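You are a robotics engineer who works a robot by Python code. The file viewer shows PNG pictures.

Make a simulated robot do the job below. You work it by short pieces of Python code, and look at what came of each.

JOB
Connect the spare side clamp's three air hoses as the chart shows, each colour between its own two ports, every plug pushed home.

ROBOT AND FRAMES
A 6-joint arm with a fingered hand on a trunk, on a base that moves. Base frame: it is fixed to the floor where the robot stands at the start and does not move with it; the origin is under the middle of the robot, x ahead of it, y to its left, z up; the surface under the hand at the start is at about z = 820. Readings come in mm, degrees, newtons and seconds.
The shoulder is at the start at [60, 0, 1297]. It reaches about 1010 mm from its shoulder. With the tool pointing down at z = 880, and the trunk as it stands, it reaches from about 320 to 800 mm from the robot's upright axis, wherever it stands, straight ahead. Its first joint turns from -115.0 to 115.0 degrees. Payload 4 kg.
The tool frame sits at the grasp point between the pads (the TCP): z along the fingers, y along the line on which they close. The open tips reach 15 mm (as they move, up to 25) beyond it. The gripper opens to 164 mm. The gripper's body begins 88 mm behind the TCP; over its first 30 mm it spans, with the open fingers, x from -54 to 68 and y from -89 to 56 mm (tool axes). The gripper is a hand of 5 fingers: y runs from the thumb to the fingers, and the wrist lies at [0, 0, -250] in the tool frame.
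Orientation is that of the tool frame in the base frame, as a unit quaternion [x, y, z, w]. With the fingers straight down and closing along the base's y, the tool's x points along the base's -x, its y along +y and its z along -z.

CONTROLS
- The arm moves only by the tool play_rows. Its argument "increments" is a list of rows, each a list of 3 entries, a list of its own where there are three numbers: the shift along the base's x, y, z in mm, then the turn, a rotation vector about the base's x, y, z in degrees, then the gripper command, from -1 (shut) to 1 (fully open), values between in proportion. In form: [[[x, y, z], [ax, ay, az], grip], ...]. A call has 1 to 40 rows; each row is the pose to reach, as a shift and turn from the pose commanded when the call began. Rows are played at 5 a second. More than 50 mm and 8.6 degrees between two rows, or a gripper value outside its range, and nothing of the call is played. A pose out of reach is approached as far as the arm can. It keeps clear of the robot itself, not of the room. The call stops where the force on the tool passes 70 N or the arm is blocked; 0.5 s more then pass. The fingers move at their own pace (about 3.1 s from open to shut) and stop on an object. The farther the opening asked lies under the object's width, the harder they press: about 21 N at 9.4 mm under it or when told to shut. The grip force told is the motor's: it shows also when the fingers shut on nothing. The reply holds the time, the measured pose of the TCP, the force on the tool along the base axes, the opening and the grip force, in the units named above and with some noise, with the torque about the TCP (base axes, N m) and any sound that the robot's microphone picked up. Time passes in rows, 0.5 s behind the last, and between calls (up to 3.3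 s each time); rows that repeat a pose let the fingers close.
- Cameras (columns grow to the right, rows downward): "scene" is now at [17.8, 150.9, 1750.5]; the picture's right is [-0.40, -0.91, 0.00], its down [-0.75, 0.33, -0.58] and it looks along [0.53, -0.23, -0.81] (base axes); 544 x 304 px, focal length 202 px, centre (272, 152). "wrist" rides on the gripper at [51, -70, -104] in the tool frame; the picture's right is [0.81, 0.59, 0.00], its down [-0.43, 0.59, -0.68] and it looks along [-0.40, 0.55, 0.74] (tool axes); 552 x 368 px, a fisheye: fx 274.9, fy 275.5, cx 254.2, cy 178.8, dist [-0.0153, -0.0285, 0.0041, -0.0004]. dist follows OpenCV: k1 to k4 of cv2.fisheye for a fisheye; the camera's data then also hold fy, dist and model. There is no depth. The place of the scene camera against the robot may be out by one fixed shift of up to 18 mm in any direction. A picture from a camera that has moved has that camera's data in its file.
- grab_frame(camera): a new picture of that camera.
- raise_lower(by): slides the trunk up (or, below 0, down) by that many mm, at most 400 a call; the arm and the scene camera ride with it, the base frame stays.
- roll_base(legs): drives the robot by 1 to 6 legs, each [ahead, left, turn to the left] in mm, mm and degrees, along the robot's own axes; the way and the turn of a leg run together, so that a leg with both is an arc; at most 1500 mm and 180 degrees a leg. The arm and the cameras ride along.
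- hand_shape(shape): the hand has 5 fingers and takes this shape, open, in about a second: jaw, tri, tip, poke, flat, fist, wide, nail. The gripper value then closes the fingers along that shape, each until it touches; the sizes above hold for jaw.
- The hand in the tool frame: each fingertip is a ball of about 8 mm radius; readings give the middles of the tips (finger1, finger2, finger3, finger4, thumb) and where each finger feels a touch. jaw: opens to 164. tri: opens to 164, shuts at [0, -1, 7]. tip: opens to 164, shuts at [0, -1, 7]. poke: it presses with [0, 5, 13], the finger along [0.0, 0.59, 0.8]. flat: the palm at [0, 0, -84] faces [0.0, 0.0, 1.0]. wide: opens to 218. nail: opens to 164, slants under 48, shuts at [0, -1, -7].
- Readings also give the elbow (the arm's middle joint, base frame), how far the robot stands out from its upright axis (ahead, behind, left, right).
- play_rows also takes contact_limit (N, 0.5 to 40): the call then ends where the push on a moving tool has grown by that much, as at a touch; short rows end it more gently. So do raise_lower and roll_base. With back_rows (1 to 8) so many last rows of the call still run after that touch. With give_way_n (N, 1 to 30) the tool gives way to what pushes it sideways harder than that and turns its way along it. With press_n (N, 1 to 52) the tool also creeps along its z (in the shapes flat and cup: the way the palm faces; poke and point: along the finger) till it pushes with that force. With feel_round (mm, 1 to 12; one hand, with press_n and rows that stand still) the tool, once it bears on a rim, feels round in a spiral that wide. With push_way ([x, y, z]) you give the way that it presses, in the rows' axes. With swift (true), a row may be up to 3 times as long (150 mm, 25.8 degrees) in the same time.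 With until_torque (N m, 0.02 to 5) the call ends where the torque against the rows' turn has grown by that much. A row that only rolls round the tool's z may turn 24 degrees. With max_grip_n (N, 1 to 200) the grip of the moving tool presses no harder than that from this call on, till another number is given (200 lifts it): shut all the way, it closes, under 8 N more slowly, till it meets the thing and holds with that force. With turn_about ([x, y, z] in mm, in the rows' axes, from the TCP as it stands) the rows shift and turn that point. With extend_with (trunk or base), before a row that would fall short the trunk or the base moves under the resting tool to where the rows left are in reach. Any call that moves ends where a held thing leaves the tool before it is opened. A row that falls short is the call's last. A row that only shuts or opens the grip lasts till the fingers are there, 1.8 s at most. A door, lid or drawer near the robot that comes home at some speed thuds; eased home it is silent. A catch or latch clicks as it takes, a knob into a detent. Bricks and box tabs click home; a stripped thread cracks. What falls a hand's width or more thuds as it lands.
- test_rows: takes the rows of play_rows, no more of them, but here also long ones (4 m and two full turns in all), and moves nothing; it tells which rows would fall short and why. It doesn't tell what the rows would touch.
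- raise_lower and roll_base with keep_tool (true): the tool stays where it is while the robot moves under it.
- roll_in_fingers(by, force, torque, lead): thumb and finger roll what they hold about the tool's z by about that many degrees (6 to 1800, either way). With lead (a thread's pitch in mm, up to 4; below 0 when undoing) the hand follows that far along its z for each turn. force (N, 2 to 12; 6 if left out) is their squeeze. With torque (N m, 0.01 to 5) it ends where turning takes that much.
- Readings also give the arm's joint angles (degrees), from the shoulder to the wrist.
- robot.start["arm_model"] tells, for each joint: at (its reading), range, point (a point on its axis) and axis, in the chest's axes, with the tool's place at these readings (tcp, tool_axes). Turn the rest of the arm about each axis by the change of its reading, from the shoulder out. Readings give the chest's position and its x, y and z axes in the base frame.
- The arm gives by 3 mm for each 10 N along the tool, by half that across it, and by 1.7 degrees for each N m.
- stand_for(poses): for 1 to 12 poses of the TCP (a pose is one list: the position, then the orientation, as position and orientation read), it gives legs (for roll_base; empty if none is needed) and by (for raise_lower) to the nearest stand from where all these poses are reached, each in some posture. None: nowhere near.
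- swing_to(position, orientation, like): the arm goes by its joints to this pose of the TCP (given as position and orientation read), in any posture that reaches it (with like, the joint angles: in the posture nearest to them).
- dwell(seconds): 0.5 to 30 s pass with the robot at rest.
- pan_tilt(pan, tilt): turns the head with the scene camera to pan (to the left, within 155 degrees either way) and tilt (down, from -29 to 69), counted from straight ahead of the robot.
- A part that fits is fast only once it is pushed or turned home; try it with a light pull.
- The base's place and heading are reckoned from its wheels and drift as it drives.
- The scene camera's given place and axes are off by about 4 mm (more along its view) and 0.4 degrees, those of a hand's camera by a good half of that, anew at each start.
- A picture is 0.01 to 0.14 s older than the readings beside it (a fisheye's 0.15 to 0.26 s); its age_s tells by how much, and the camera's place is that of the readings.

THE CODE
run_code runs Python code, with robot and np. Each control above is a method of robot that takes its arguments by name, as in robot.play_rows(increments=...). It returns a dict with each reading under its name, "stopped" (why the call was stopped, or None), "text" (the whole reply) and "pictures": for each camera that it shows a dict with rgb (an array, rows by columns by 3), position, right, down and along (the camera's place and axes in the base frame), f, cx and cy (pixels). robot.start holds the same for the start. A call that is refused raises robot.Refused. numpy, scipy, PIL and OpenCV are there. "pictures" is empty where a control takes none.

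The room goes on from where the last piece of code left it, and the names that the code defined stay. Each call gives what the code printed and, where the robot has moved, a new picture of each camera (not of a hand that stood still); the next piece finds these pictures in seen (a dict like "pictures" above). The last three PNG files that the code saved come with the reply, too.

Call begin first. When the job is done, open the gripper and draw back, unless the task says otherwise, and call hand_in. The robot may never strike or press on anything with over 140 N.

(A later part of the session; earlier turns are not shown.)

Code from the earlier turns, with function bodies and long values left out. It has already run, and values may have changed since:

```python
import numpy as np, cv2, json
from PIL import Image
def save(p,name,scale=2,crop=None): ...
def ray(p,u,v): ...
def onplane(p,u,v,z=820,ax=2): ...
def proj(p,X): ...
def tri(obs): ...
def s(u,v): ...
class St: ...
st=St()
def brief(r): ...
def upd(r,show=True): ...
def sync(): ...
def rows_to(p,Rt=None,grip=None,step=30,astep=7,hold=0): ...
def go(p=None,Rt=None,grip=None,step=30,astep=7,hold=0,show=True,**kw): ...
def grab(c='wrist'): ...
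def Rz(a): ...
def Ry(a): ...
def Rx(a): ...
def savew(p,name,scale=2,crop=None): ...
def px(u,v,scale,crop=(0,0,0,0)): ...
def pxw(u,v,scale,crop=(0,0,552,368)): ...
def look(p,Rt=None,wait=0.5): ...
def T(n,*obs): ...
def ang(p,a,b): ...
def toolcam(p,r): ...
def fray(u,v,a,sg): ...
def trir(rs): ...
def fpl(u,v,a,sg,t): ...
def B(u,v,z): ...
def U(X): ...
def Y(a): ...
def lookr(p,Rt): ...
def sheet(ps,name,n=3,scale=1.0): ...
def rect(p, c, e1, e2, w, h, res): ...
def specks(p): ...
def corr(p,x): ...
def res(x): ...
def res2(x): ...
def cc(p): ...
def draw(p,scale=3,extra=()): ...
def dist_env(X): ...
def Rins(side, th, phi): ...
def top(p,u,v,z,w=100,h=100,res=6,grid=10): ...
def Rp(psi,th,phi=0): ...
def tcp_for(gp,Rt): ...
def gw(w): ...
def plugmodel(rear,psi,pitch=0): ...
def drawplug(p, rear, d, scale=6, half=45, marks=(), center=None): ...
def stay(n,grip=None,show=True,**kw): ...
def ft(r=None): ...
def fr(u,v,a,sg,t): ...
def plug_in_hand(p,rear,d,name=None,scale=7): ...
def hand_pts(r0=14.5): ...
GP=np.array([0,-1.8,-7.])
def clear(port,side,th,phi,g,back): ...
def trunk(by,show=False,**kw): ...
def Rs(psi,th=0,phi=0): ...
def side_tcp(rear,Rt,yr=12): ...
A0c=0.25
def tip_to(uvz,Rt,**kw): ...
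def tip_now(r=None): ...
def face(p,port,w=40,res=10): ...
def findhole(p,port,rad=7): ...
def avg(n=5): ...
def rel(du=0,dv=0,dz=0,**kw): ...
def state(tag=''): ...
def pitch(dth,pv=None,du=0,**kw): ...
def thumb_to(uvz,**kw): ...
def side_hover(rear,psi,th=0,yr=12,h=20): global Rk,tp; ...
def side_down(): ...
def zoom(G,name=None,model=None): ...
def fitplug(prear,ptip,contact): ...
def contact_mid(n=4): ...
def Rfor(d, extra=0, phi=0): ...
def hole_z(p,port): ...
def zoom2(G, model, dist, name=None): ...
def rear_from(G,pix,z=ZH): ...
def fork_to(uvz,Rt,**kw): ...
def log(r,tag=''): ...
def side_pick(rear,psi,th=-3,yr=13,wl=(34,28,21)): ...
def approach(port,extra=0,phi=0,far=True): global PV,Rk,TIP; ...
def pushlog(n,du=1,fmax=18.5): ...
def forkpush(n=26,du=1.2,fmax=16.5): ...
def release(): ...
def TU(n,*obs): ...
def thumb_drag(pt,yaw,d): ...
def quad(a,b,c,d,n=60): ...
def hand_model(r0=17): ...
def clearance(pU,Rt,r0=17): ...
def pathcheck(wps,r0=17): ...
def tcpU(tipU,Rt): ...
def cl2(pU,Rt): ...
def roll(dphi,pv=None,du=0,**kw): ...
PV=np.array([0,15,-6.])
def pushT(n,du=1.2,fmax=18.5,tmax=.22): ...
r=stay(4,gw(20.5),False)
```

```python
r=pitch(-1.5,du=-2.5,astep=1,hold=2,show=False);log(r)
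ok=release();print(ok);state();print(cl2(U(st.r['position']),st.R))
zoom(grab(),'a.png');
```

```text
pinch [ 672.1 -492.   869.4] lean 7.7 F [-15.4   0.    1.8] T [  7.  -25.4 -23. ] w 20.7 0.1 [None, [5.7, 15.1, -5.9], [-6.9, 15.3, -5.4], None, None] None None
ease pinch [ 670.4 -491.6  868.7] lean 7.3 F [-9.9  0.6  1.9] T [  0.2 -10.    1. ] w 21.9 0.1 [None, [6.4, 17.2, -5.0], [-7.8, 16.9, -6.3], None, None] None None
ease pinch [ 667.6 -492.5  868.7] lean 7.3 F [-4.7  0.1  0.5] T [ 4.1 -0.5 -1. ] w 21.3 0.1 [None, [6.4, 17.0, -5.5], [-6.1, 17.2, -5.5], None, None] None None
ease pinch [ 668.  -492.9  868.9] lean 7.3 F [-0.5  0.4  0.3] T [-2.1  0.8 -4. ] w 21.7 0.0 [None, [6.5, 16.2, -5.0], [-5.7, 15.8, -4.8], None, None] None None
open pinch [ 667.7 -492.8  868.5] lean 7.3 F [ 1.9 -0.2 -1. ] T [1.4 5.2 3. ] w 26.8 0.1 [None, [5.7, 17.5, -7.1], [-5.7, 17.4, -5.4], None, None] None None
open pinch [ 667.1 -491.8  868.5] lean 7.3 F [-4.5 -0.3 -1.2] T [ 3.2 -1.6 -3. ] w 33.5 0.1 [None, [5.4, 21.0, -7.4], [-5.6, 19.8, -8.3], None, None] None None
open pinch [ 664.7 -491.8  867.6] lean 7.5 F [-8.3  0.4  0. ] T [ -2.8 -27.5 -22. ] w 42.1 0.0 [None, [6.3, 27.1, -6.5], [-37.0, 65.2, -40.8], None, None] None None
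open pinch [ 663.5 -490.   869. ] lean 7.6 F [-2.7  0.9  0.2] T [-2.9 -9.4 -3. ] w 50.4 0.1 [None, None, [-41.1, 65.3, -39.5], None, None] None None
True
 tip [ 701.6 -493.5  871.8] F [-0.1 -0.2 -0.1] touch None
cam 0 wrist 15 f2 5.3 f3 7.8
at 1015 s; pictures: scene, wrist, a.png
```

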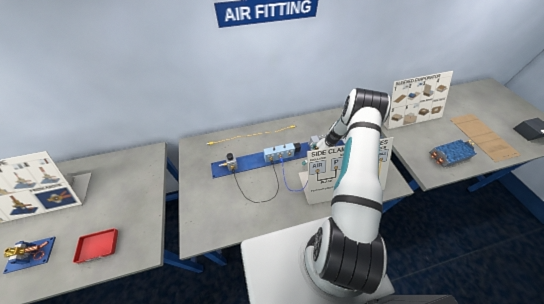

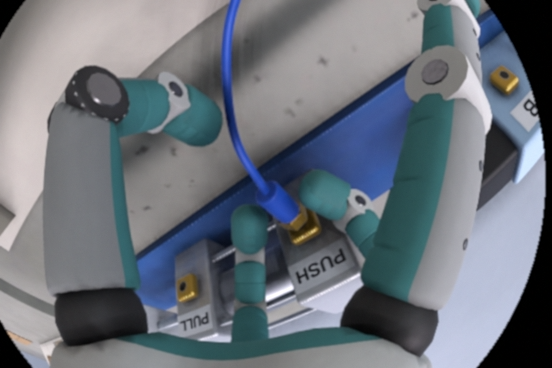

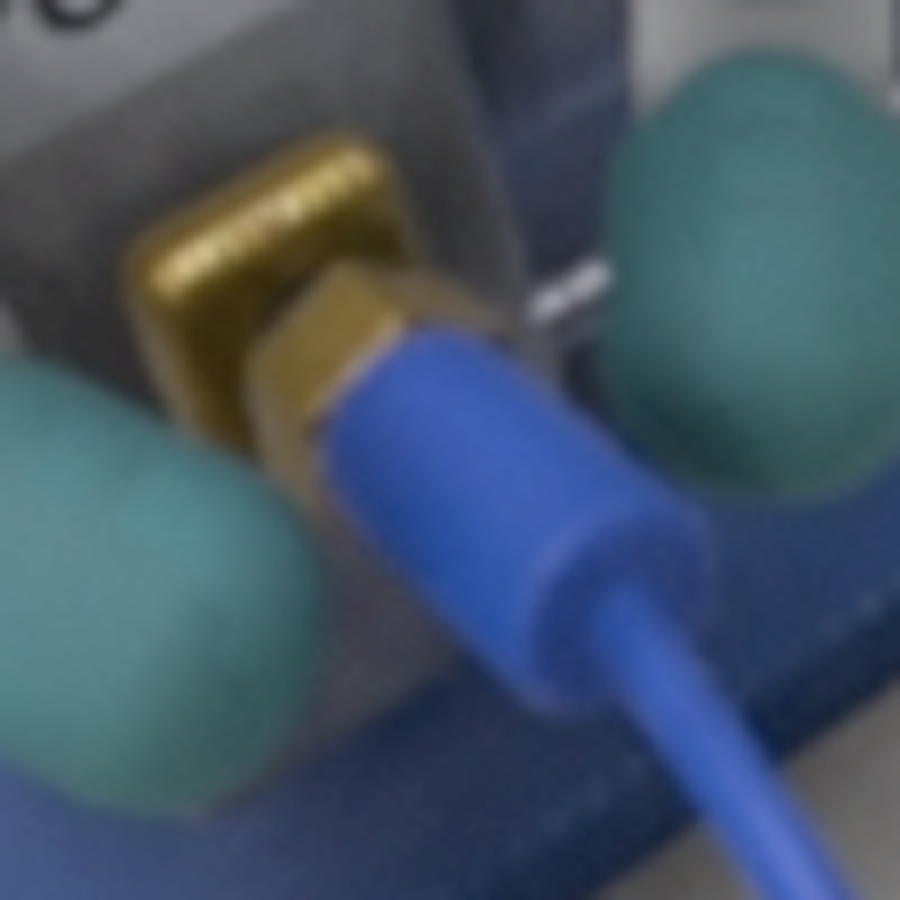

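```python
def pv_to(uvz,Rt,**kw): return go(B(*uvz)-Rt.apply(PV),Rt,**kw)
p_,q_,f_=avg(3);print(U(p_+q_.apply(PV)),U(st.p+st.R.apply(PV)));st.p,st.R=p_,q_
Rf=Rs(A0c,2.5,11);print(cl2(np.array([651,-492,869])-U(Rf.apply(PV)),Rf))
r=pv_to([659,-492.3,869],Rs(A0c,4,9),step=2,astep=1,hold=1,show=False,contact_limit=3);log(r)
r=pv_to([651,-492,869],Rf,step=2,astep=1,hold=2,show=False,contact_limit=3);log(r)
r=stay(4,gw(36),False,max_grip_n=200);log(r)
a1=zoom(grab())
r=stay(4,gw(28),False);log(r)
a2=zoom(grab());Image.fromarray(np.hstack([a1,a2])[::2,::2]).save('a.png')
```

```text
[ 664.3 -492.7  868.1] [ 664.  -492.1  867.8]
cam 4 wrist 21 f2 15.2 f3 17.6
 pinch [ 659.2 -493.1  868.9] lean 4.1 F [ 0.8  0.4 -0.1] T [-0.1  1.  -1. ] w 50.4 0.1 None None None
 pinch [ 649.8 -492.   869.4] lean 2.7 F [ 0.2  0.4 -0.4] T [-1.1  0.9  1. ] w 50.4 0.0 None None None
 pinch [ 650.  -492.1  869.5] lean 2.7 F [ 0.  -0.1 -0.1] T [-4.  -0.5 -1. ] w 36.1 0.1 None None None
 pinch [ 650.  -492.1  869.5] lean 2.7 F [-0.   0.4  0.1] T [4.  0.5 1. ] w 28.4 0.0 None None None
at 1022 s; pictures: scene, wrist, a.png
```

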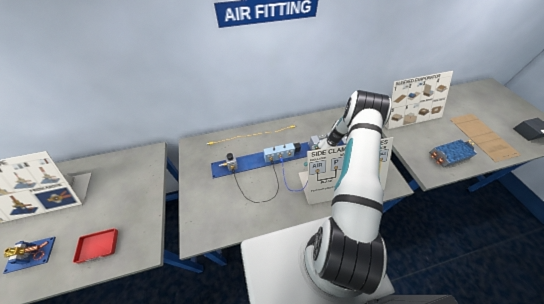

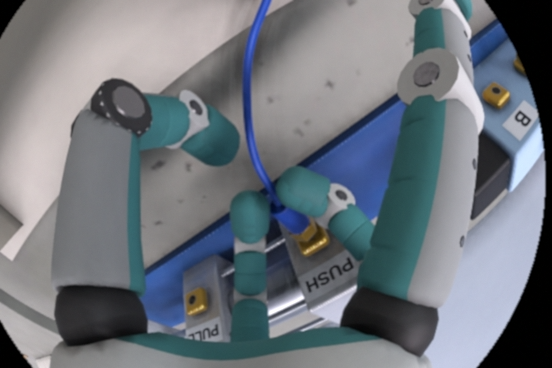

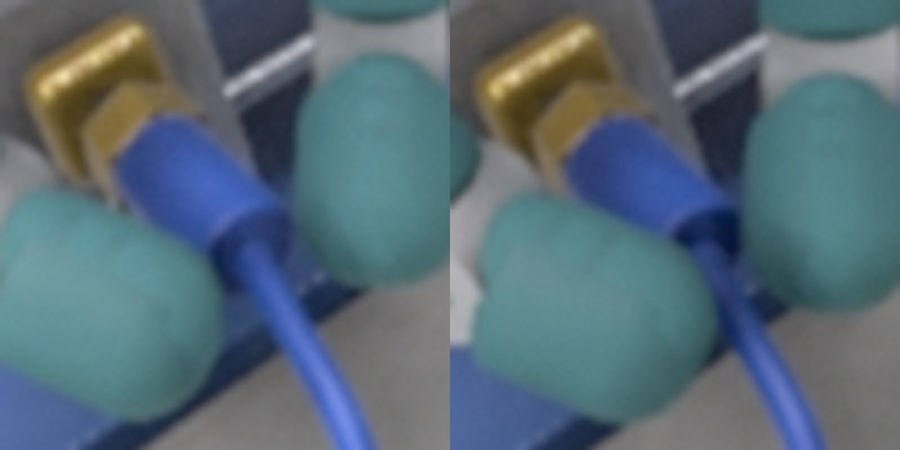

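```python
r=stay(4,gw(21),False);log(r)
r=rel(12,step=1,contact_limit=3,show=False);log(r)
r=roll(-2.5,astep=1,hold=1,show=False);log(r)
r=pitch(2.5,astep=1,hold=2,show=False);log(r)
print(cl2(U(st.r['position']),st.R))
a1=zoom(grab())
sn=forkpush(12,1.2,16.5);print(sn);state();print(cl2(U(st.r['position']),st.R))
a2=zoom(grab());Image.fromarray(np.hstack([a1,a2])[::2,::2]).save('a.png')
```

```text
pinch [ 650.  -492.   869.5] lean 2.7 F [ 0.   0.  -0.1] T [ 3.2 -1.6 -2. ] w 20.1 0.0 None None None
 pinch [ 658.  -492.4  869.2] lean 2.7 F [-2.7 -0.6 -0.4] T [-0.5 -4.1  0. ] w 20.7 0.1 [None, [7.1, 18.7, -7.0], [-6.4, 19.3, -6.8], None, None] None stopped in row 11: the force on the tool changed by as much as was asked; the commanded pose now lies on the row's line, as far along as the tool got
 pinch [ 657.9 -492.   869.6] lean 2.4 F [-3.9 -0.6  1.1] T [ 0.6 -5.  -5. ] w 20.5 0.1 [None, [6.0, 19.1, -6.1], [-7.2, 18.4, -5.4], None, None] None None
 pinch [ 657.9 -491.9  869.3] lean 4.8 F [-3.8 -1.1  0.3] T [ 1.3 -2.9 -2. ] w 20.4 0.1 [None, [6.2, 18.8, -7.2], [-6.8, 19.2, -5.0], None, None] None None
cam 0 wrist 17 f2 11.2 f3 12.1
0 pinch [ 658.5 -493.1  869. ] lean 4.8 F [-5.4 -0.6  0.6] T [ 3.   0.4 -5. ] w 20.3 0.1 [None, [5.0, 18.2, -7.6], [-7.1, 17.4, -7.0], None, None] None None
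1 pinch [ 658.5 -492.6  869.4] lean 4.8 F [-7.1 -0.3 -0.1] T [-3.2 -7.4  0. ] w 20.8 0.1 [None, [6.2, 18.1, -7.6], [-6.5, 18.2, -7.3], None, None] None None
2 pinch [ 658.7 -492.5  869.6] lean 4.8 F [-8.2 -0.9  0.9] T [ 0.8 -7.  -3. ] w 20.5 0.1 [None, [5.7, 18.5, -6.8], [-5.9, 17.9, -7.1], None, None] None None
3 pinch [ 661.9 -491.6  868.8] lean 4.8 F [-10.9  -1.    0.8] T [  1.3 -10.9  -4. ] w 20.3 0.0 [None, [6.3, 18.2, -7.3], [-6.8, 16.6, -7.5], None, None] None None
4 pinch [ 662.1 -491.4  869. ] lean 4.9 F [-13.2  -1.4   1.3] T [ -2.1 -16.4  -8. ] w 20.5 0.0 [None, [7.4, 18.0, -7.1], [-6.0, 17.4, -6.4], None, None] None None
5 pinch [ 660.8 -490.9  868.1] lean 4.9 F [-14.6  -1.7   2.2] T [  1.6 -13.9  -5. ] w 20.0 0.1 [None, [5.1, 16.5, -7.7], [-7.0, 16.3, -6.6], None, None] None None
6 pinch [ 668.  -492.4  869.6] lean 4.8 F [-4.9 -0.6  1.1] T [-3.  -8.4 -5. ] w 21.9 0.1 [None, [7.1, 17.7, -5.0], [-6.9, 18.0, -5.3], None, None] None None
force fell
False
 tip [ 705.2 -492.4  872.8] F [-0.4 -0.4  0.9] touch [None, [8.0, 16.3, -5.7], [-7.5, 16.1, -5.4], None, None]
cam 7 wrist 27 f2 2.6 f3 1.9
at 1037 s; pictures: scene, wrist, a.png
```

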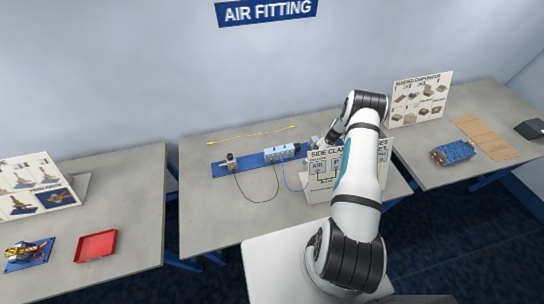

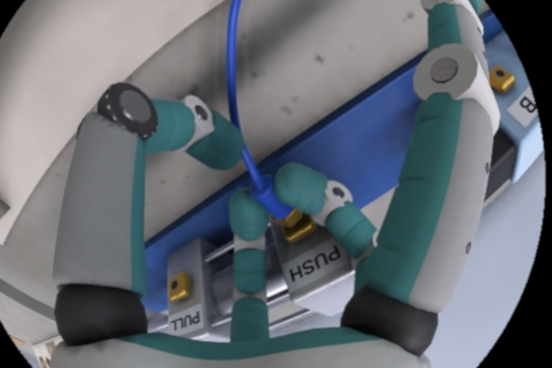

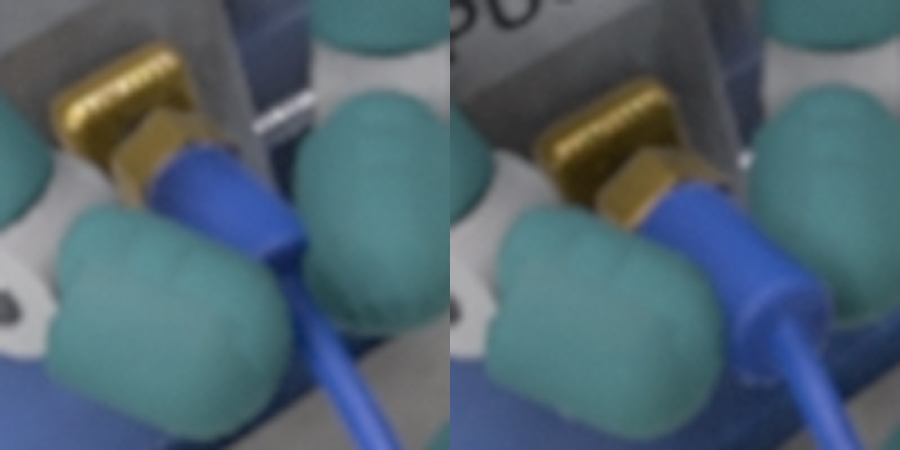

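```python
ok=release();print(ok)
p_,q_,f_=avg(3);print(U(p_+q_.apply(PV)),f_);st.p,st.R=p_,q_
G=grab();Image.fromarray(top(G,682,-492.5,869,50,60,12,5)).save('b.png')
r=pv_to([659,-492.8,868],Rs(A0c,4,9),step=2,astep=1,hold=1,show=False,contact_limit=3);log(r)
r=pv_to([652,-492.8,867.8],Rs(A0c,3,10),step=2,astep=1,hold=2,show=False,contact_limit=3);log(r)
r=stay(4,gw(30),False,max_grip_n=200);log(r)
r=stay(4,gw(20),False);log(r)
state()
zoom(grab(),'a.png');
```

```text
open pinch [ 668.4 -490.7  869.7] lean 5.1 F [-0.4 -0.6  0.2] T [  2.4 -11.8 -17. ] w 27.1 0.0 [None, [6.1, 17.4, -6.7], [-7.1, 15.7, -8.0], None, None] None None
open pinch [ 665.3 -490.5  869.1] lean 4.9 F [-7.4 -0.3 -0.9] T [ -0.  -17.1 -16. ] w 34.3 0.1 [None, [5.8, 20.7, -7.6], [-37.1, 61.5, -41.6], None, None] None None
open pinch [ 661.3 -490.   868.8] lean 4.9 F [-7.7  2.  -1.4] T [ -2.5 -21.4 -16. ] w 42.9 0.1 [None, None, [-40.2, 64.9, -43.3], None, None] None None
open pinch [ 660.6 -490.4  869.6] lean 5.0 F [-4.8  1.1 -0.6] T [ -2.7 -19.5 -16. ] w 50.8 0.1 [None, None, [-41.9, 67.2, -42.9], None, None] None None
True
[ 660.5 -489.7  868.3] [-3.4  0.6  0.2]
 pinch [ 660.3 -494.6  869.1] lean 3.9 F [-0.7 -0.3 -1. ] T [ 0.1 -1.   0. ] w 50.4 0.0 [None, None, [-40.6, 65.7, -43.1], None, None] None None
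 pinch [ 654.  -493.4  867.8] lean 2.8 F [-0.5 -0.3  0.1] T [-0.2  2.  -1. ] w 50.2 0.1 None None None
 pinch [ 654.2 -493.5  867.9] lean 2.8 F [ 0.2 -0.1  0.2] T [ 6.3 -2.3  1. ] w 30.5 0.1 None None None
 pinch [ 654.2 -493.5  867.9] lean 2.8 F [ 0.1  0.3 -0.3] T [ 0.1 -1.   1. ] w 20.4 0.1 None None None
 tip [ 691.8 -492.8  868.8] F [ 0.1 -0.1  0.1] touch None
at 1051 s; pictures: scene, wrist, b.png, a.png
```

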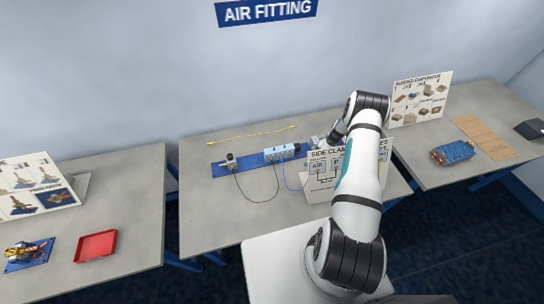

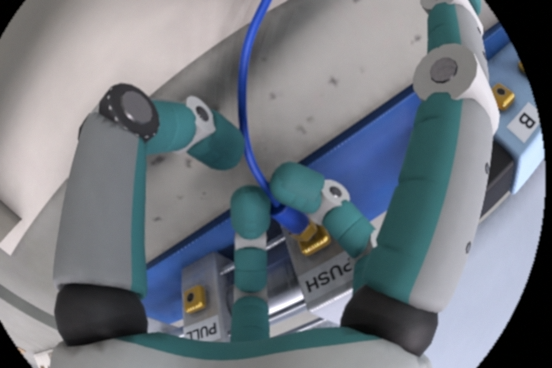

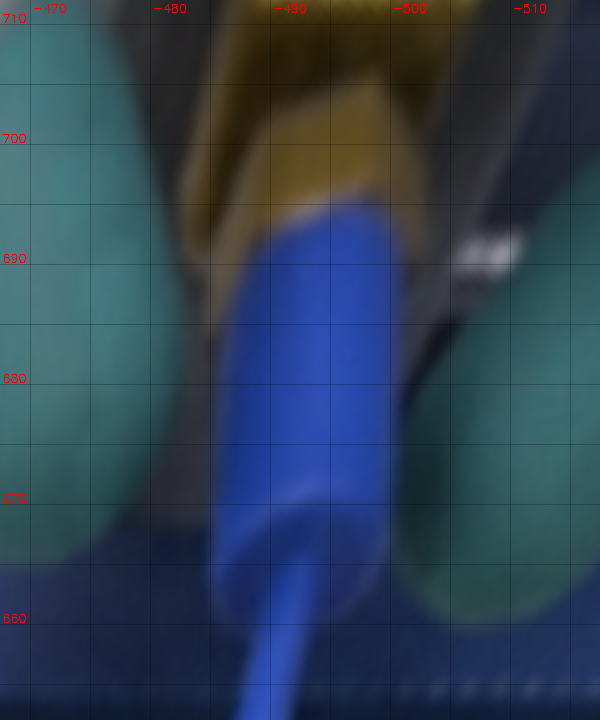

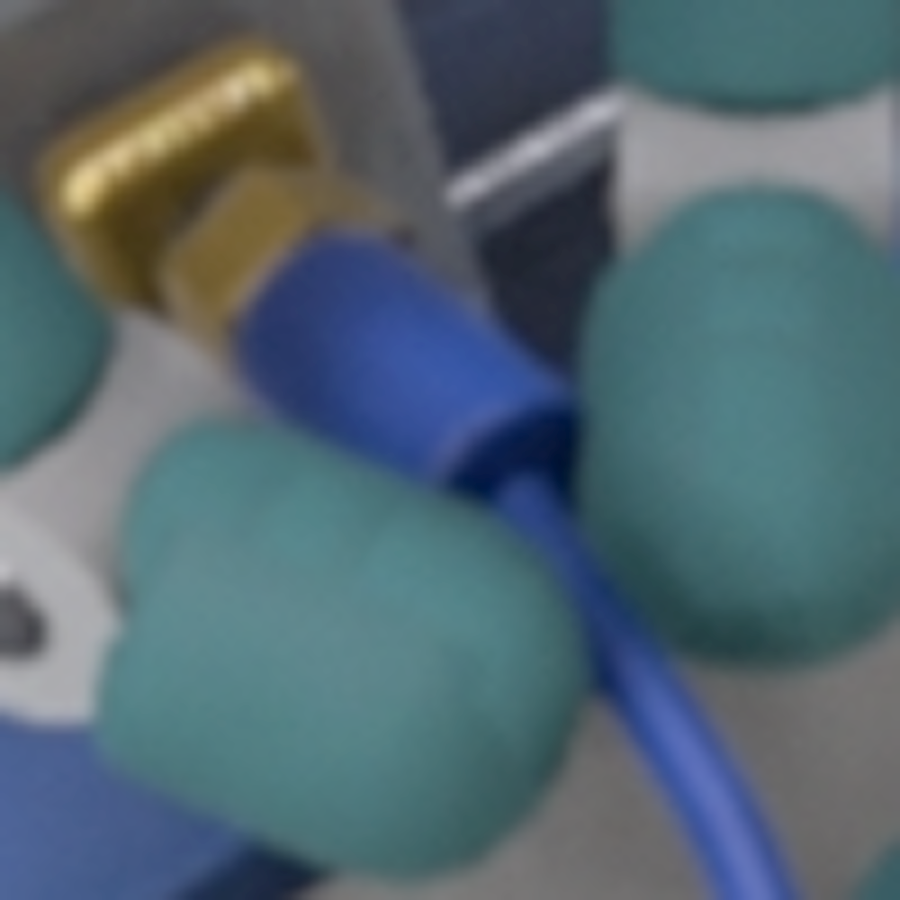

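```python
r=rel(0,0.8,0,hold=1,show=False)
r=rel(12,step=1,contact_limit=3,show=False);log(r)
r=roll(-1.5,astep=1,hold=1,show=False)
r=pitch(3,astep=1,hold=2,show=False);log(r)
r=rel(1.5,hold=2,show=False);log(r)
p_,q_,f_=avg(4);print(U(p_+q_.apply(PV)),f_,st.r['touch'],cl2(U(p_),q_))
print(contact_mid())
zoom(grab(),'a.png');
```

```text
pinch [ 657.8 -493.8  867.7] lean 2.8 F [-2.   0.4 -0.6] T [ 0.1 -1.  -2. ] w 20.6 0.0 [None, [7.0, 18.9, -7.8], [-7.2, 18.6, -7.1], None, None] None stopped in row 8: the force on the tool changed by as much as was asked; the commanded pose now lies on the row's line, as far along as the tool got
 pinch [ 657.7 -493.8  869. ] lean 5.4 F [-2.6 -0.1  0.5] T [-2.6 -3.3  4. ] w 20.5 0.1 [None, [6.8, 19.7, -7.9], [-7.7, 19.9, -7.1], None, None] None None
 pinch [ 658.4 -493.3  868. ] lean 5.9 F [-3.9  0.2  0.3] T [ 1.1 -0.9  1. ] w 19.8 0.1 [None, [7.5, 19.0, -7.2], [-6.3, 18.8, -7.0], None, None] None None
[ 658.  -493.4  867.9] [-5.3  0.   0.2] [None, [6.7, 18.5, -6.9], [-6.9, 19.7, -6.8], None, None] cam 1 wrist 14 f2 11.1 f3 12.1
[-0.2 18.9 -7.1]
at 1060 s; pictures: scene, wrist, a.png
```

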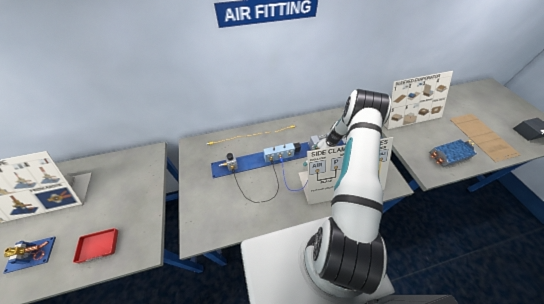

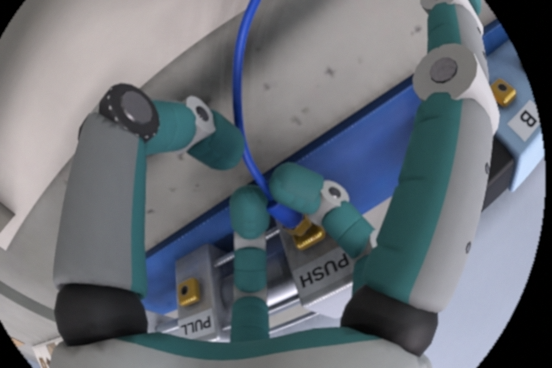

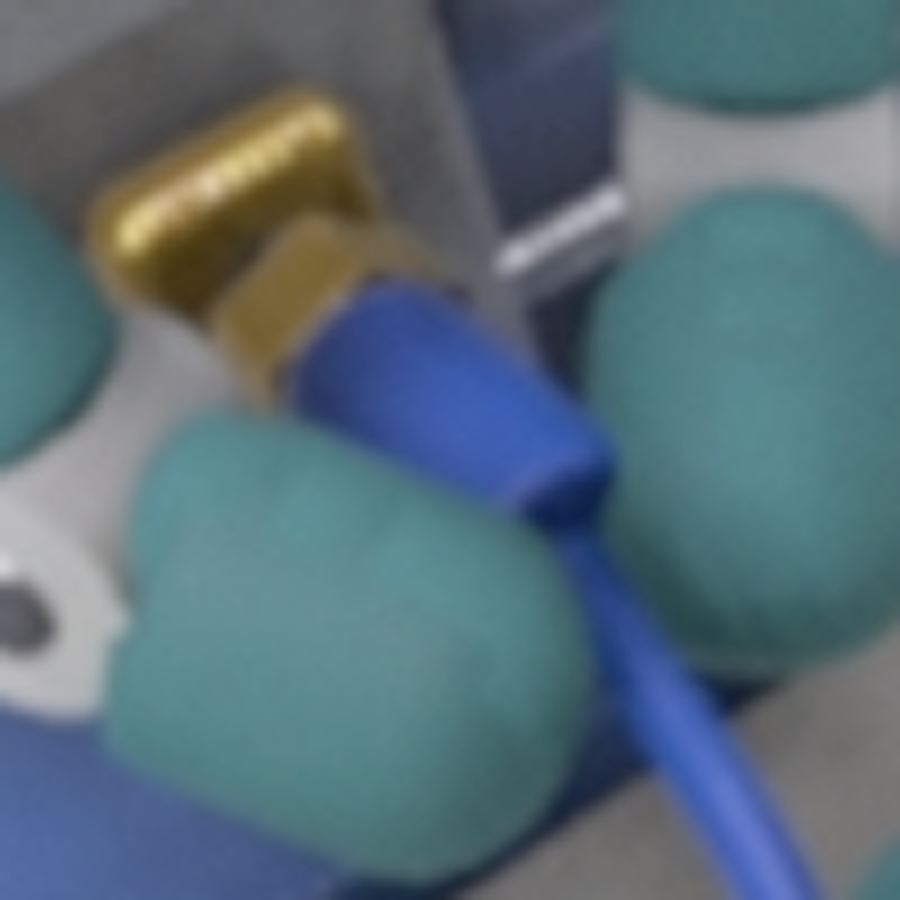

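```python
r=rel(10.5,step=2.7,hold=2,show=False);log(r)
state()
zoom(grab(),'a.png');
```

```text
pinch [ 666.2 -493.3  868.6] lean 5.8 F [-12.3  -0.3   1. ] T [  1.8 -14.9   1. ] w 19.8 0.0 [None, [6.9, 17.4, -6.4], [-6.3, 17.0, -6.9], None, None] snap None
 tip [ 702.  -492.4  871.4] F [-15.   -0.2   2.2] touch [None, [7.1, 17.6, -5.6], [-7.2, 18.0, -6.7], None, None]
at 1064 s; pictures: scene, wrist, a.png
```

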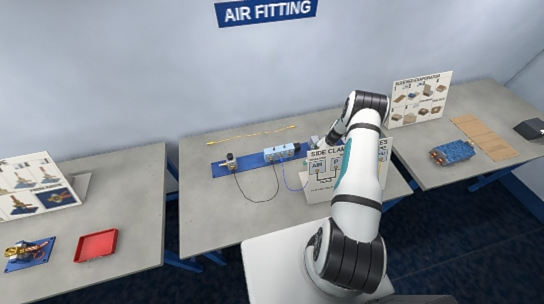

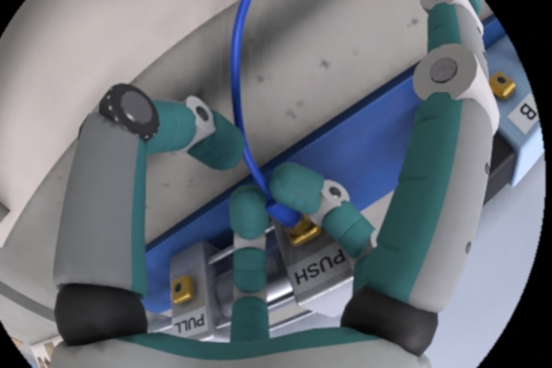

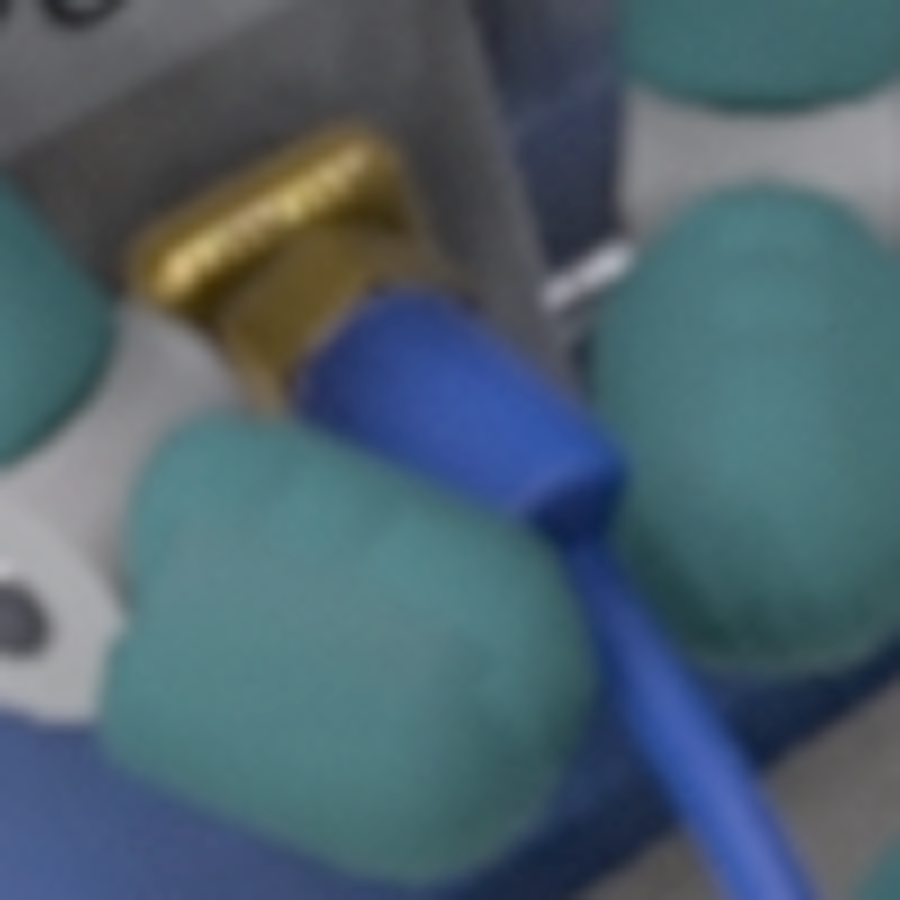

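```python
r=rel(-9,step=2,hold=2,show=False);log(r)
r=pv_to([655,-493,868.5],Rs(A0c,3,10),step=2,astep=1,hold=2,show=False);log(r)
r=stay(4,gw(36),False);log(r)
r=stay(4,gw(52),False);log(r)
G=grab();Image.fromarray(top(G,682,-492.5,869,50,60,12,5)).save('b.png')
assert not r.get('touch')
Rl=Rs(A0c,-6,11)
wps=[(np.array([648,-493,895])-U(Rs(A0c,-3,11).apply(PV)),Rs(A0c,-3,11)),(np.array([652,-493,925])-U(Rl.apply(PV)),Rl),(np.array([680,-493,950])-U(Rl.apply(PV)),Rl),((720,-490,1000),Rs(0,0,5))]
pathcheck(wps,30)
```

```text
pinch [ 661.2 -493.5  868.6] lean 5.9 F [-6.3  0.6  2. ] T [ 0.8 -7.  -4. ] w 20.5 0.1 [None, [7.2, 20.4, -6.2], [-6.6, 21.5, -5.9], None, None] None None
 pinch [ 656.2 -492.5  870.3] lean 2.9 F [1.  0.2 0.1] T [2.7 2.3 0. ] w 20.2 0.0 None None None
 pinch [ 656.3 -492.5  870.3] lean 3.0 F [-0.2  0.1 -0.1] T [ 0.1 -1.  -3. ] w 35.5 0.0 None None None
 pinch [ 656.3 -492.5  870.3] lean 3.0 F [ 0.1 -0.1  0. ] T [ 1.2 -1.9  2. ] w 50.4 0.0 None None None
[ 633. -492.  890.] (5, 'cam') (9, np.str_('f3'), 'rods')
[ 636. -492.  921.] (6, 'cam') (16, np.str_('f3'), 'rods')
[ 664. -492.  946.] (6, 'cam') (21, np.str_('f3'), 'c1')
[ 720 -490 1000] (20, 'cam') (31, np.str_('f3'), 'c1')
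at 1070 s; pictures: scene, wrist, b.png
```

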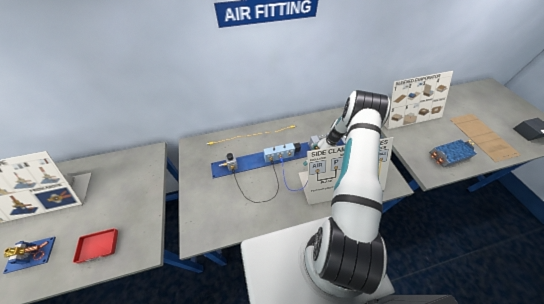

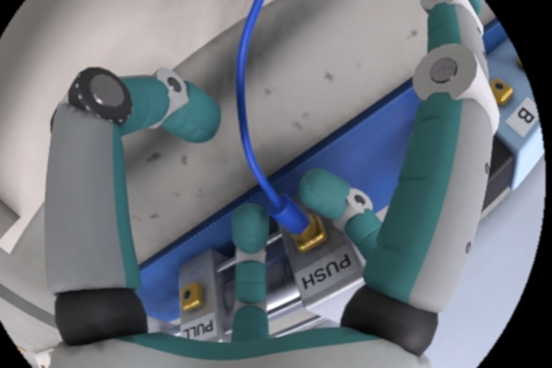

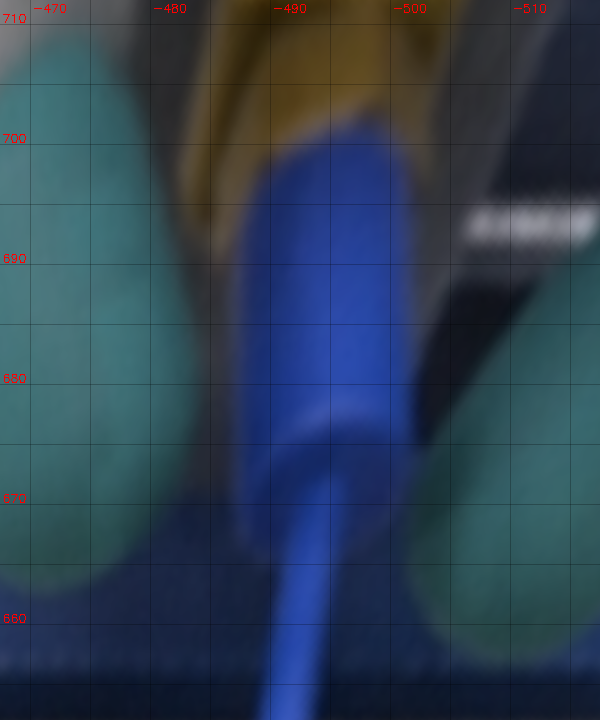

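```python
for p_,q_ in wps:
    r=go(B(*p_),q_,step=5,astep=2,hold=1,show=False,contact_limit=4);log(r)
    if r['stopped']: break
if not r['stopped']:
    r=go(B(720,-480,1010),Rs(0),grip=0.8,hold=4,show=False)
    print((Y(-144)*st.R.inv()).as_rotvec(degrees=True),r['joint angles'])
    pathcheck([((720,-480,1000),Y(-144)),((695,-473,965),Y(-144))],80)
```

```text
pinch [ 649.  -492.5  895.8] lean -2.9 F [ 0.4 -0.6  0.5] T [ 0.1 -1.   1. ] w 50.4 0.0 None None None
 pinch [ 653.6 -493.3  925.8] lean -5.8 F [-0.2  0.2  0. ] T [ 1.5 -3.9 -3. ] w 50.4 0.2 None None None
 pinch [ 680.5 -493.4  950.6] lean -5.8 F [ 0.2  0.5 -0.3] T [ 1.1 -0.9 -2. ] w 50.4 0.0 None None None
 pinch [ 736.2 -488.9 1006.9] lean 0.0 F [ 0.8 -0.2 -0.3] T [-1.2  1.9  0. ] w 50.4 0.0 None None None
[  0.   0. -54.] [23.2, 60.0, 0.0, 72.9, 0.3, 46.9, -23.3]
[ 720 -480 1000] (66, 'cam') (84, np.str_('f1'), 'valve')
[ 695 -473  965] (74, np.str_('f4e')) (46, np.str_('f1'), 'sol')
at 1080 s; pictures: scene, wrist
```

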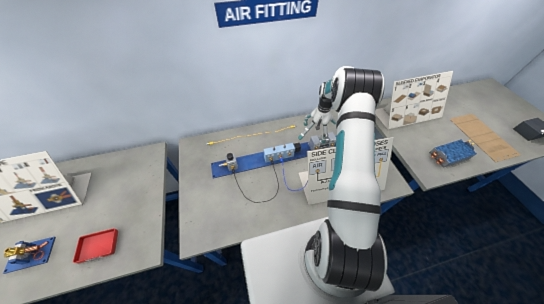

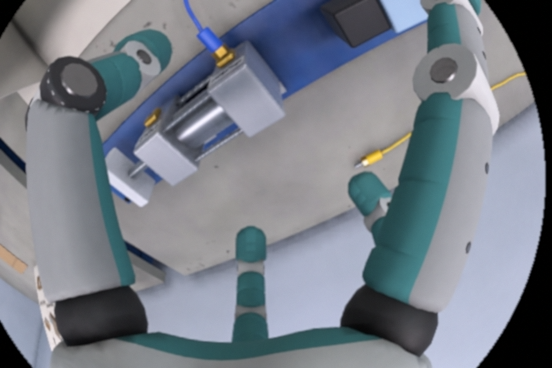

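```python
go(B(720,-480,1000),Y(-144),show=False)
G=look(B(695,-473,965),Y(-144))
Image.fromarray(top(G,684,-493,870,50,60,12,5)).save('a.png')
H1=G
Image.fromarray(top(G,720,-560,900,240,140,4,10)).save('b.png')
```

```text
at 1084 s; pictures: scene, wrist, a.png, b.png
```

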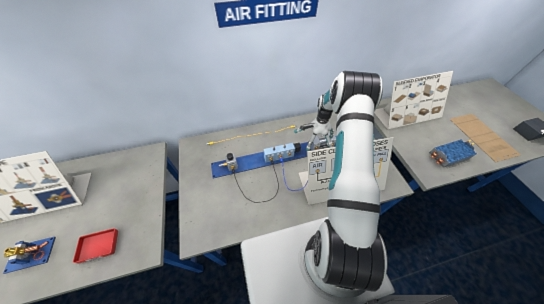

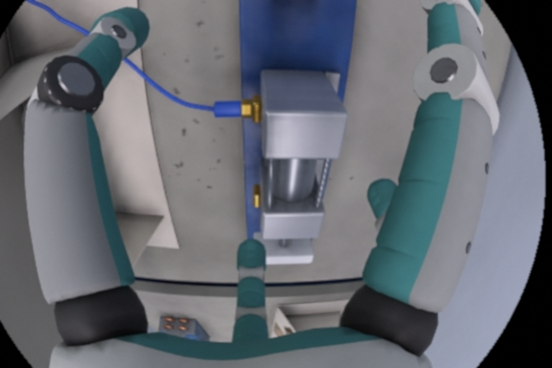

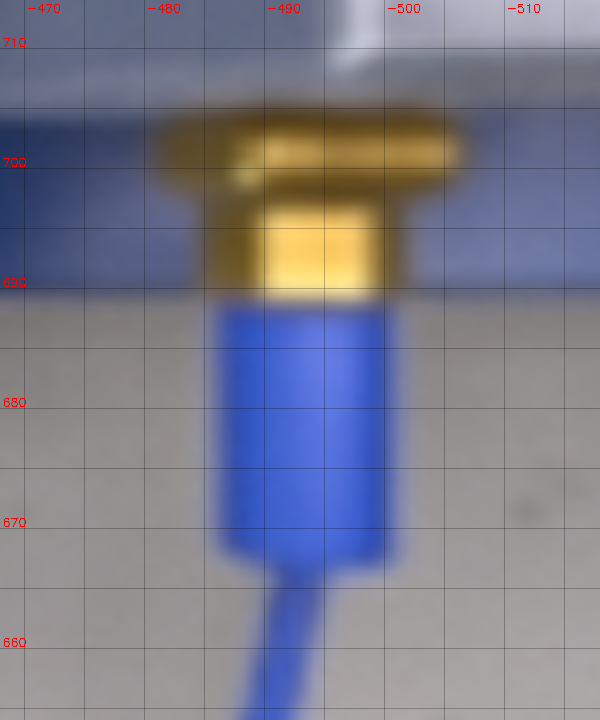

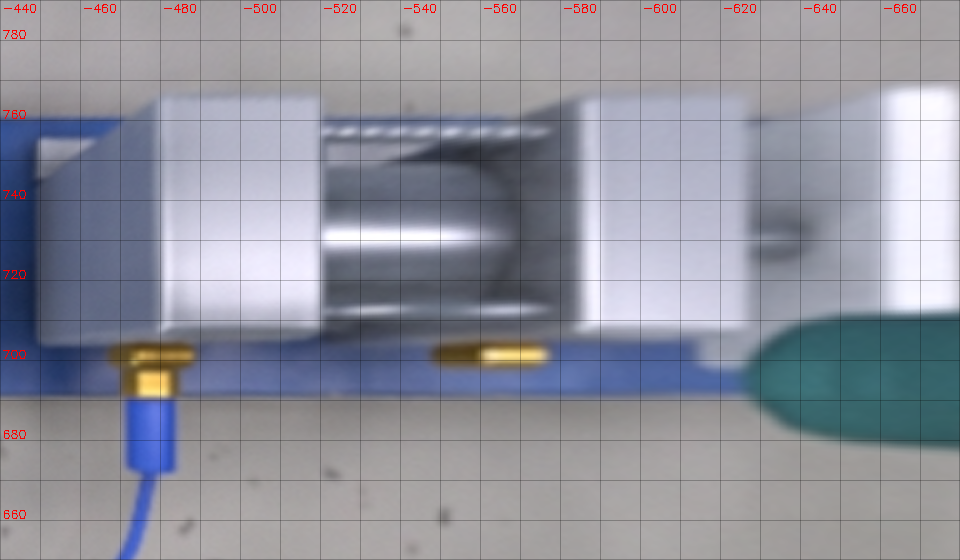

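```python
go(B(710,-460,1080),Y(-120),show=False)
r=go(B(700,-300,1120),Y(-85),show=False);print(r['joint angles'],r['robot x, y, heading'],U([*r['robot x, y, heading'][:2],0]))
r=upd(robot.roll_base(legs=[[150,0,0]]));sync();print(r['robot x, y, heading'],U([*r['robot x, y, heading'][:2],0]),U(st.p))
```

```text
[7.5, 39.5, 0.0, 92.4, -0.1, 47.9, -12.2] [38.4, -231.9, -6.4] [  65.2 -225.8    0. ]
time:1088.5 | position:[811.2, -396.5, 1120.6] | orientation:[0.718, 0.696, 0.0, 0.001] | force:[-0.2, 1.0, 0.3] | torque:[0.02, 0.08, -0.01] | gripper_width:147.8 | finger_force:0.1 | stopped:None
[182.9, -251.5, -6.6] [ 211.  -228.4    0. ] [ 851.9 -299.1 1120.6]
at 1089 s; pictures: scene, wrist
```

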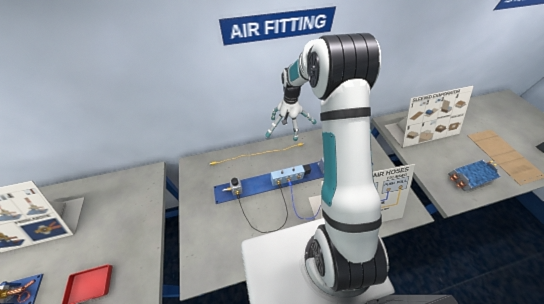

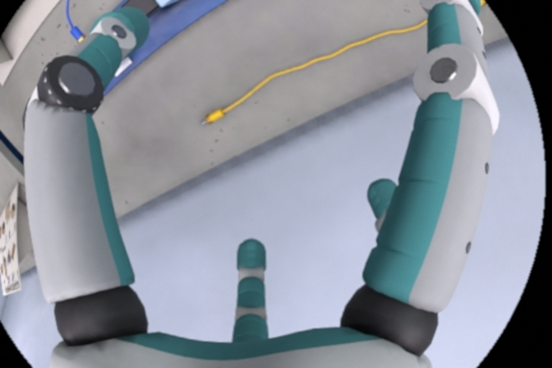

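```python
go(B(850,-330,1150),Y(-85),show=False)
r=trunk(-165);print(r['chest position'],U(st.p))
tr=robot.test_rows(increments=rows_to(B(926,-428,822),Y(-85),step=100));print(tr['text'][:300])
G=look(B(890,-415,900),Y(-85))
print(st.r['joint angles'],U(st.r['elbow']))
Image.fromarray(top(G,925,-420,827.5,120,100,8,10)).save('a.png')
```

```text
[185.9, -247.2, 1201.9] [ 847.2 -329.8  986. ]
every row is in reach
fingertips at the last pose, as now bent (base frame): [[836.0, -419.0, 833.0], [937.0, -487.0, 815.0], [935.0, -583.0, 815.0], [831.0, -645.0, 833.0], [788.0, -530.0, 815.0]]
[17.3, 54.2, 0.0, 75.1, 0.0, 50.7, -22.1] [ 565.2 -318.1 1378.1]
at 1094 s; pictures: scene, wrist, a.png
```

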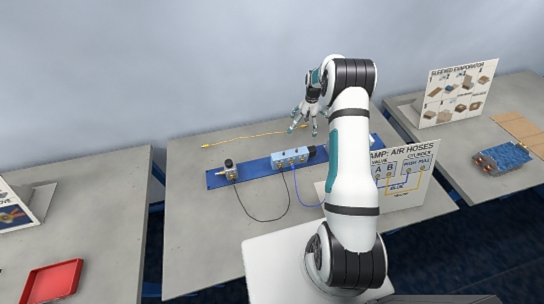

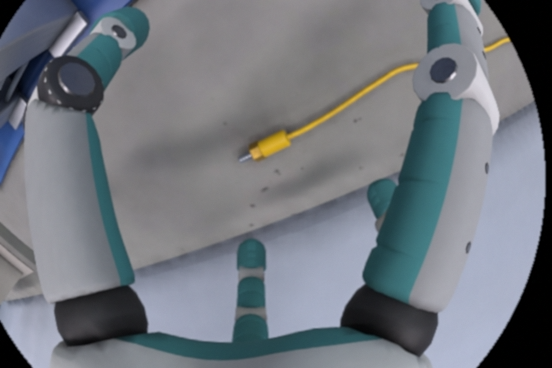

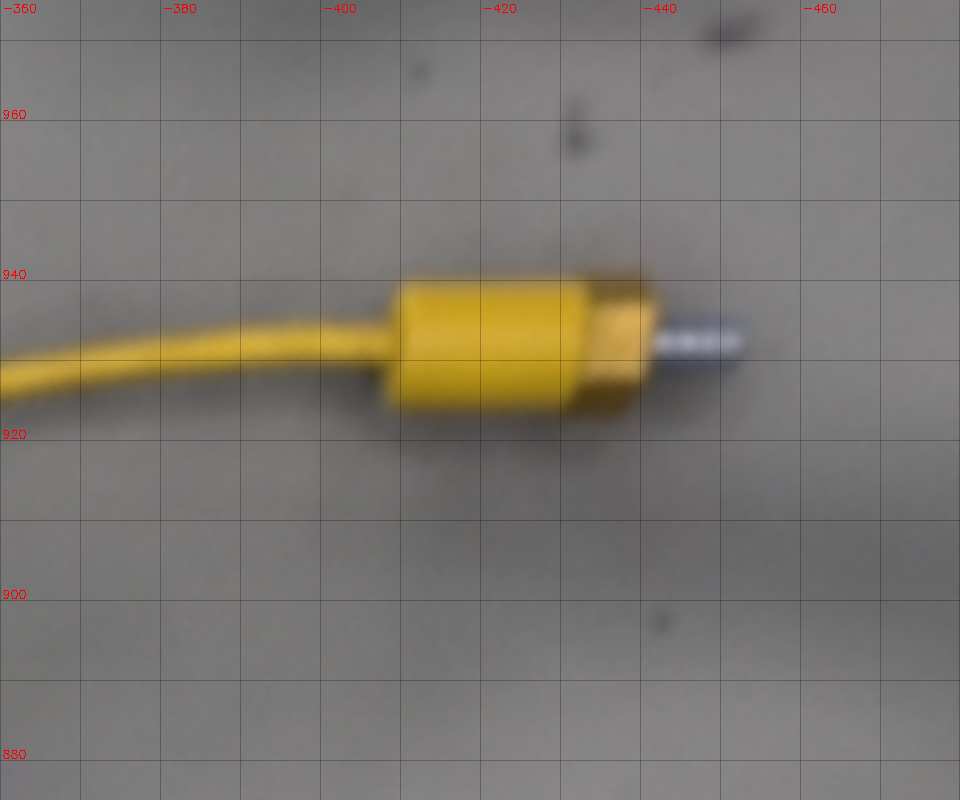

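```python
Rk=Rp(-90,0);gp=[932,-421.5,827.5];tp=tcp_for(gp,Rk)
go(tp+[0,0,45],Rk,grip=gw(32),hold=8,show=False)
go(tp+[0,0,18],Rk,hold=3,show=False)
G=grab();Image.fromarray(top(G,932,-425,827.5,80,60,8,10)).save('a.png')
p_,q_,f_=avg(3);print(U(p_+q_.apply(GP)));ft()
```

```text
[ 932.4 -422.9  844.6]
   tips [[113.2, -37.0, -10.8], [13.5, 19.5, -8.0], [-14.0, 19.1, -8.3], [-112.2, -36.0, -9.9], [0.2, -24.4, -7.5]]
at 1099 s; pictures: scene, wrist, a.png
```

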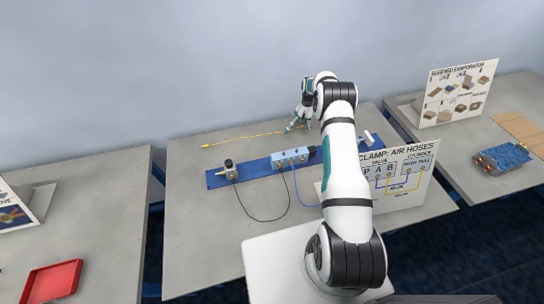

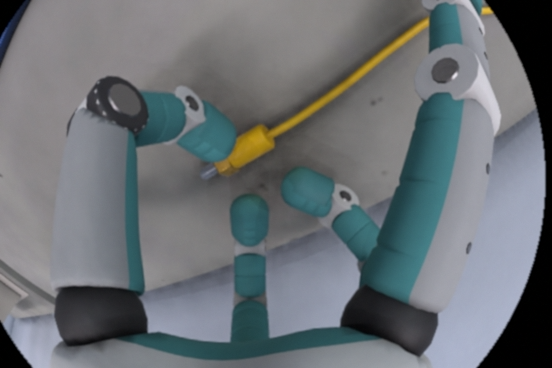

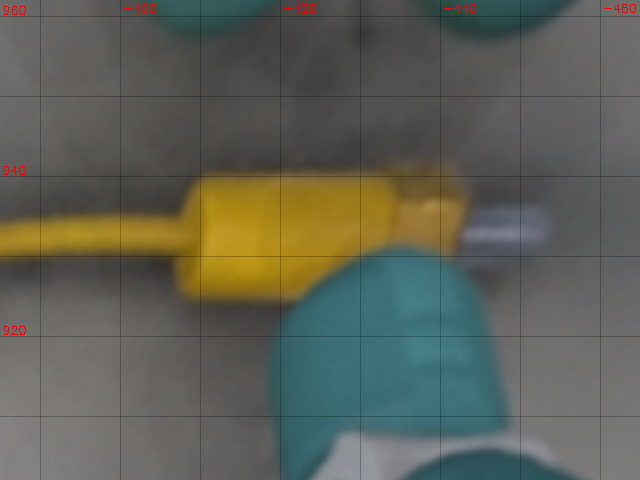

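```python
go(tp+[0,0,5],Rk,step=4,hold=1,show=False)
r=go(tp+[0,0,-3],step=1,contact_limit=2,show=False);log(r)
r=stay(3,press_n=3,show=False);sync();log(r)
r=stay(8,gw(6),False,press_n=3,max_grip_n=5);sync();log(r)
go(st.p+[0,0,8],step=2,hold=1,show=False)
r=go(st.p+[0,0,32],step=6,hold=3,show=False);log(r);ft()
zoom(grab(),'a.png');
```

```text
pinch [ 947.7 -421.6  826.2] lean -0.1 F [ 0.8 -0.6  1.5] T [-0.5  4.   0. ] w 32.5 0.0 None None stopped in row 8: the force on the tool changed by as much as was asked; the commanded pose now lies on the row's line, as far along as the tool got
 pinch [ 947.6 -421.7  826.2] lean -0.1 F [-0.2 -0.3  2.8] T [ 1.8  2.2 -3. ] w 32.5 0.1 [None, [14.0, 19.2, 0.3], [-14.6, 19.8, 0.0], None, [0.3, -22.9, -0.8]] None None
 pinch [ 948.  -421.6  828.9] lean -0.4 F [-0.4 -0.3  4.1] T [-8.4 20.2 -1. ] w 14.3 4.6 [[105.6, -34.1, 1.9], [9.0, 4.7, -7.1], [-8.7, 5.5, -6.2], [-103.5, -33.7, 3.6], [-0.5, -7.2, -6.7]] None None
 pinch [ 948.4 -422.9  866.7] lean -0.2 F [-0.1  0.2 -0.5] T [-1.9 -1.2  0. ] w 14.2 5.0 [None, [8.9, 6.1, -6.7], [-9.5, 4.7, -6.2], None, [-0.1, -9.3, -7.1]] None None
   tips [[93.8, -31.3, 2.7], [7.7, 12.1, -7.1], [-9.6, 12.2, -8.8], [-96.7, -31.7, 2.2], [0.3, -14.2, -8.5]]
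at 1109 s; pictures: scene, wrist, a.png
```

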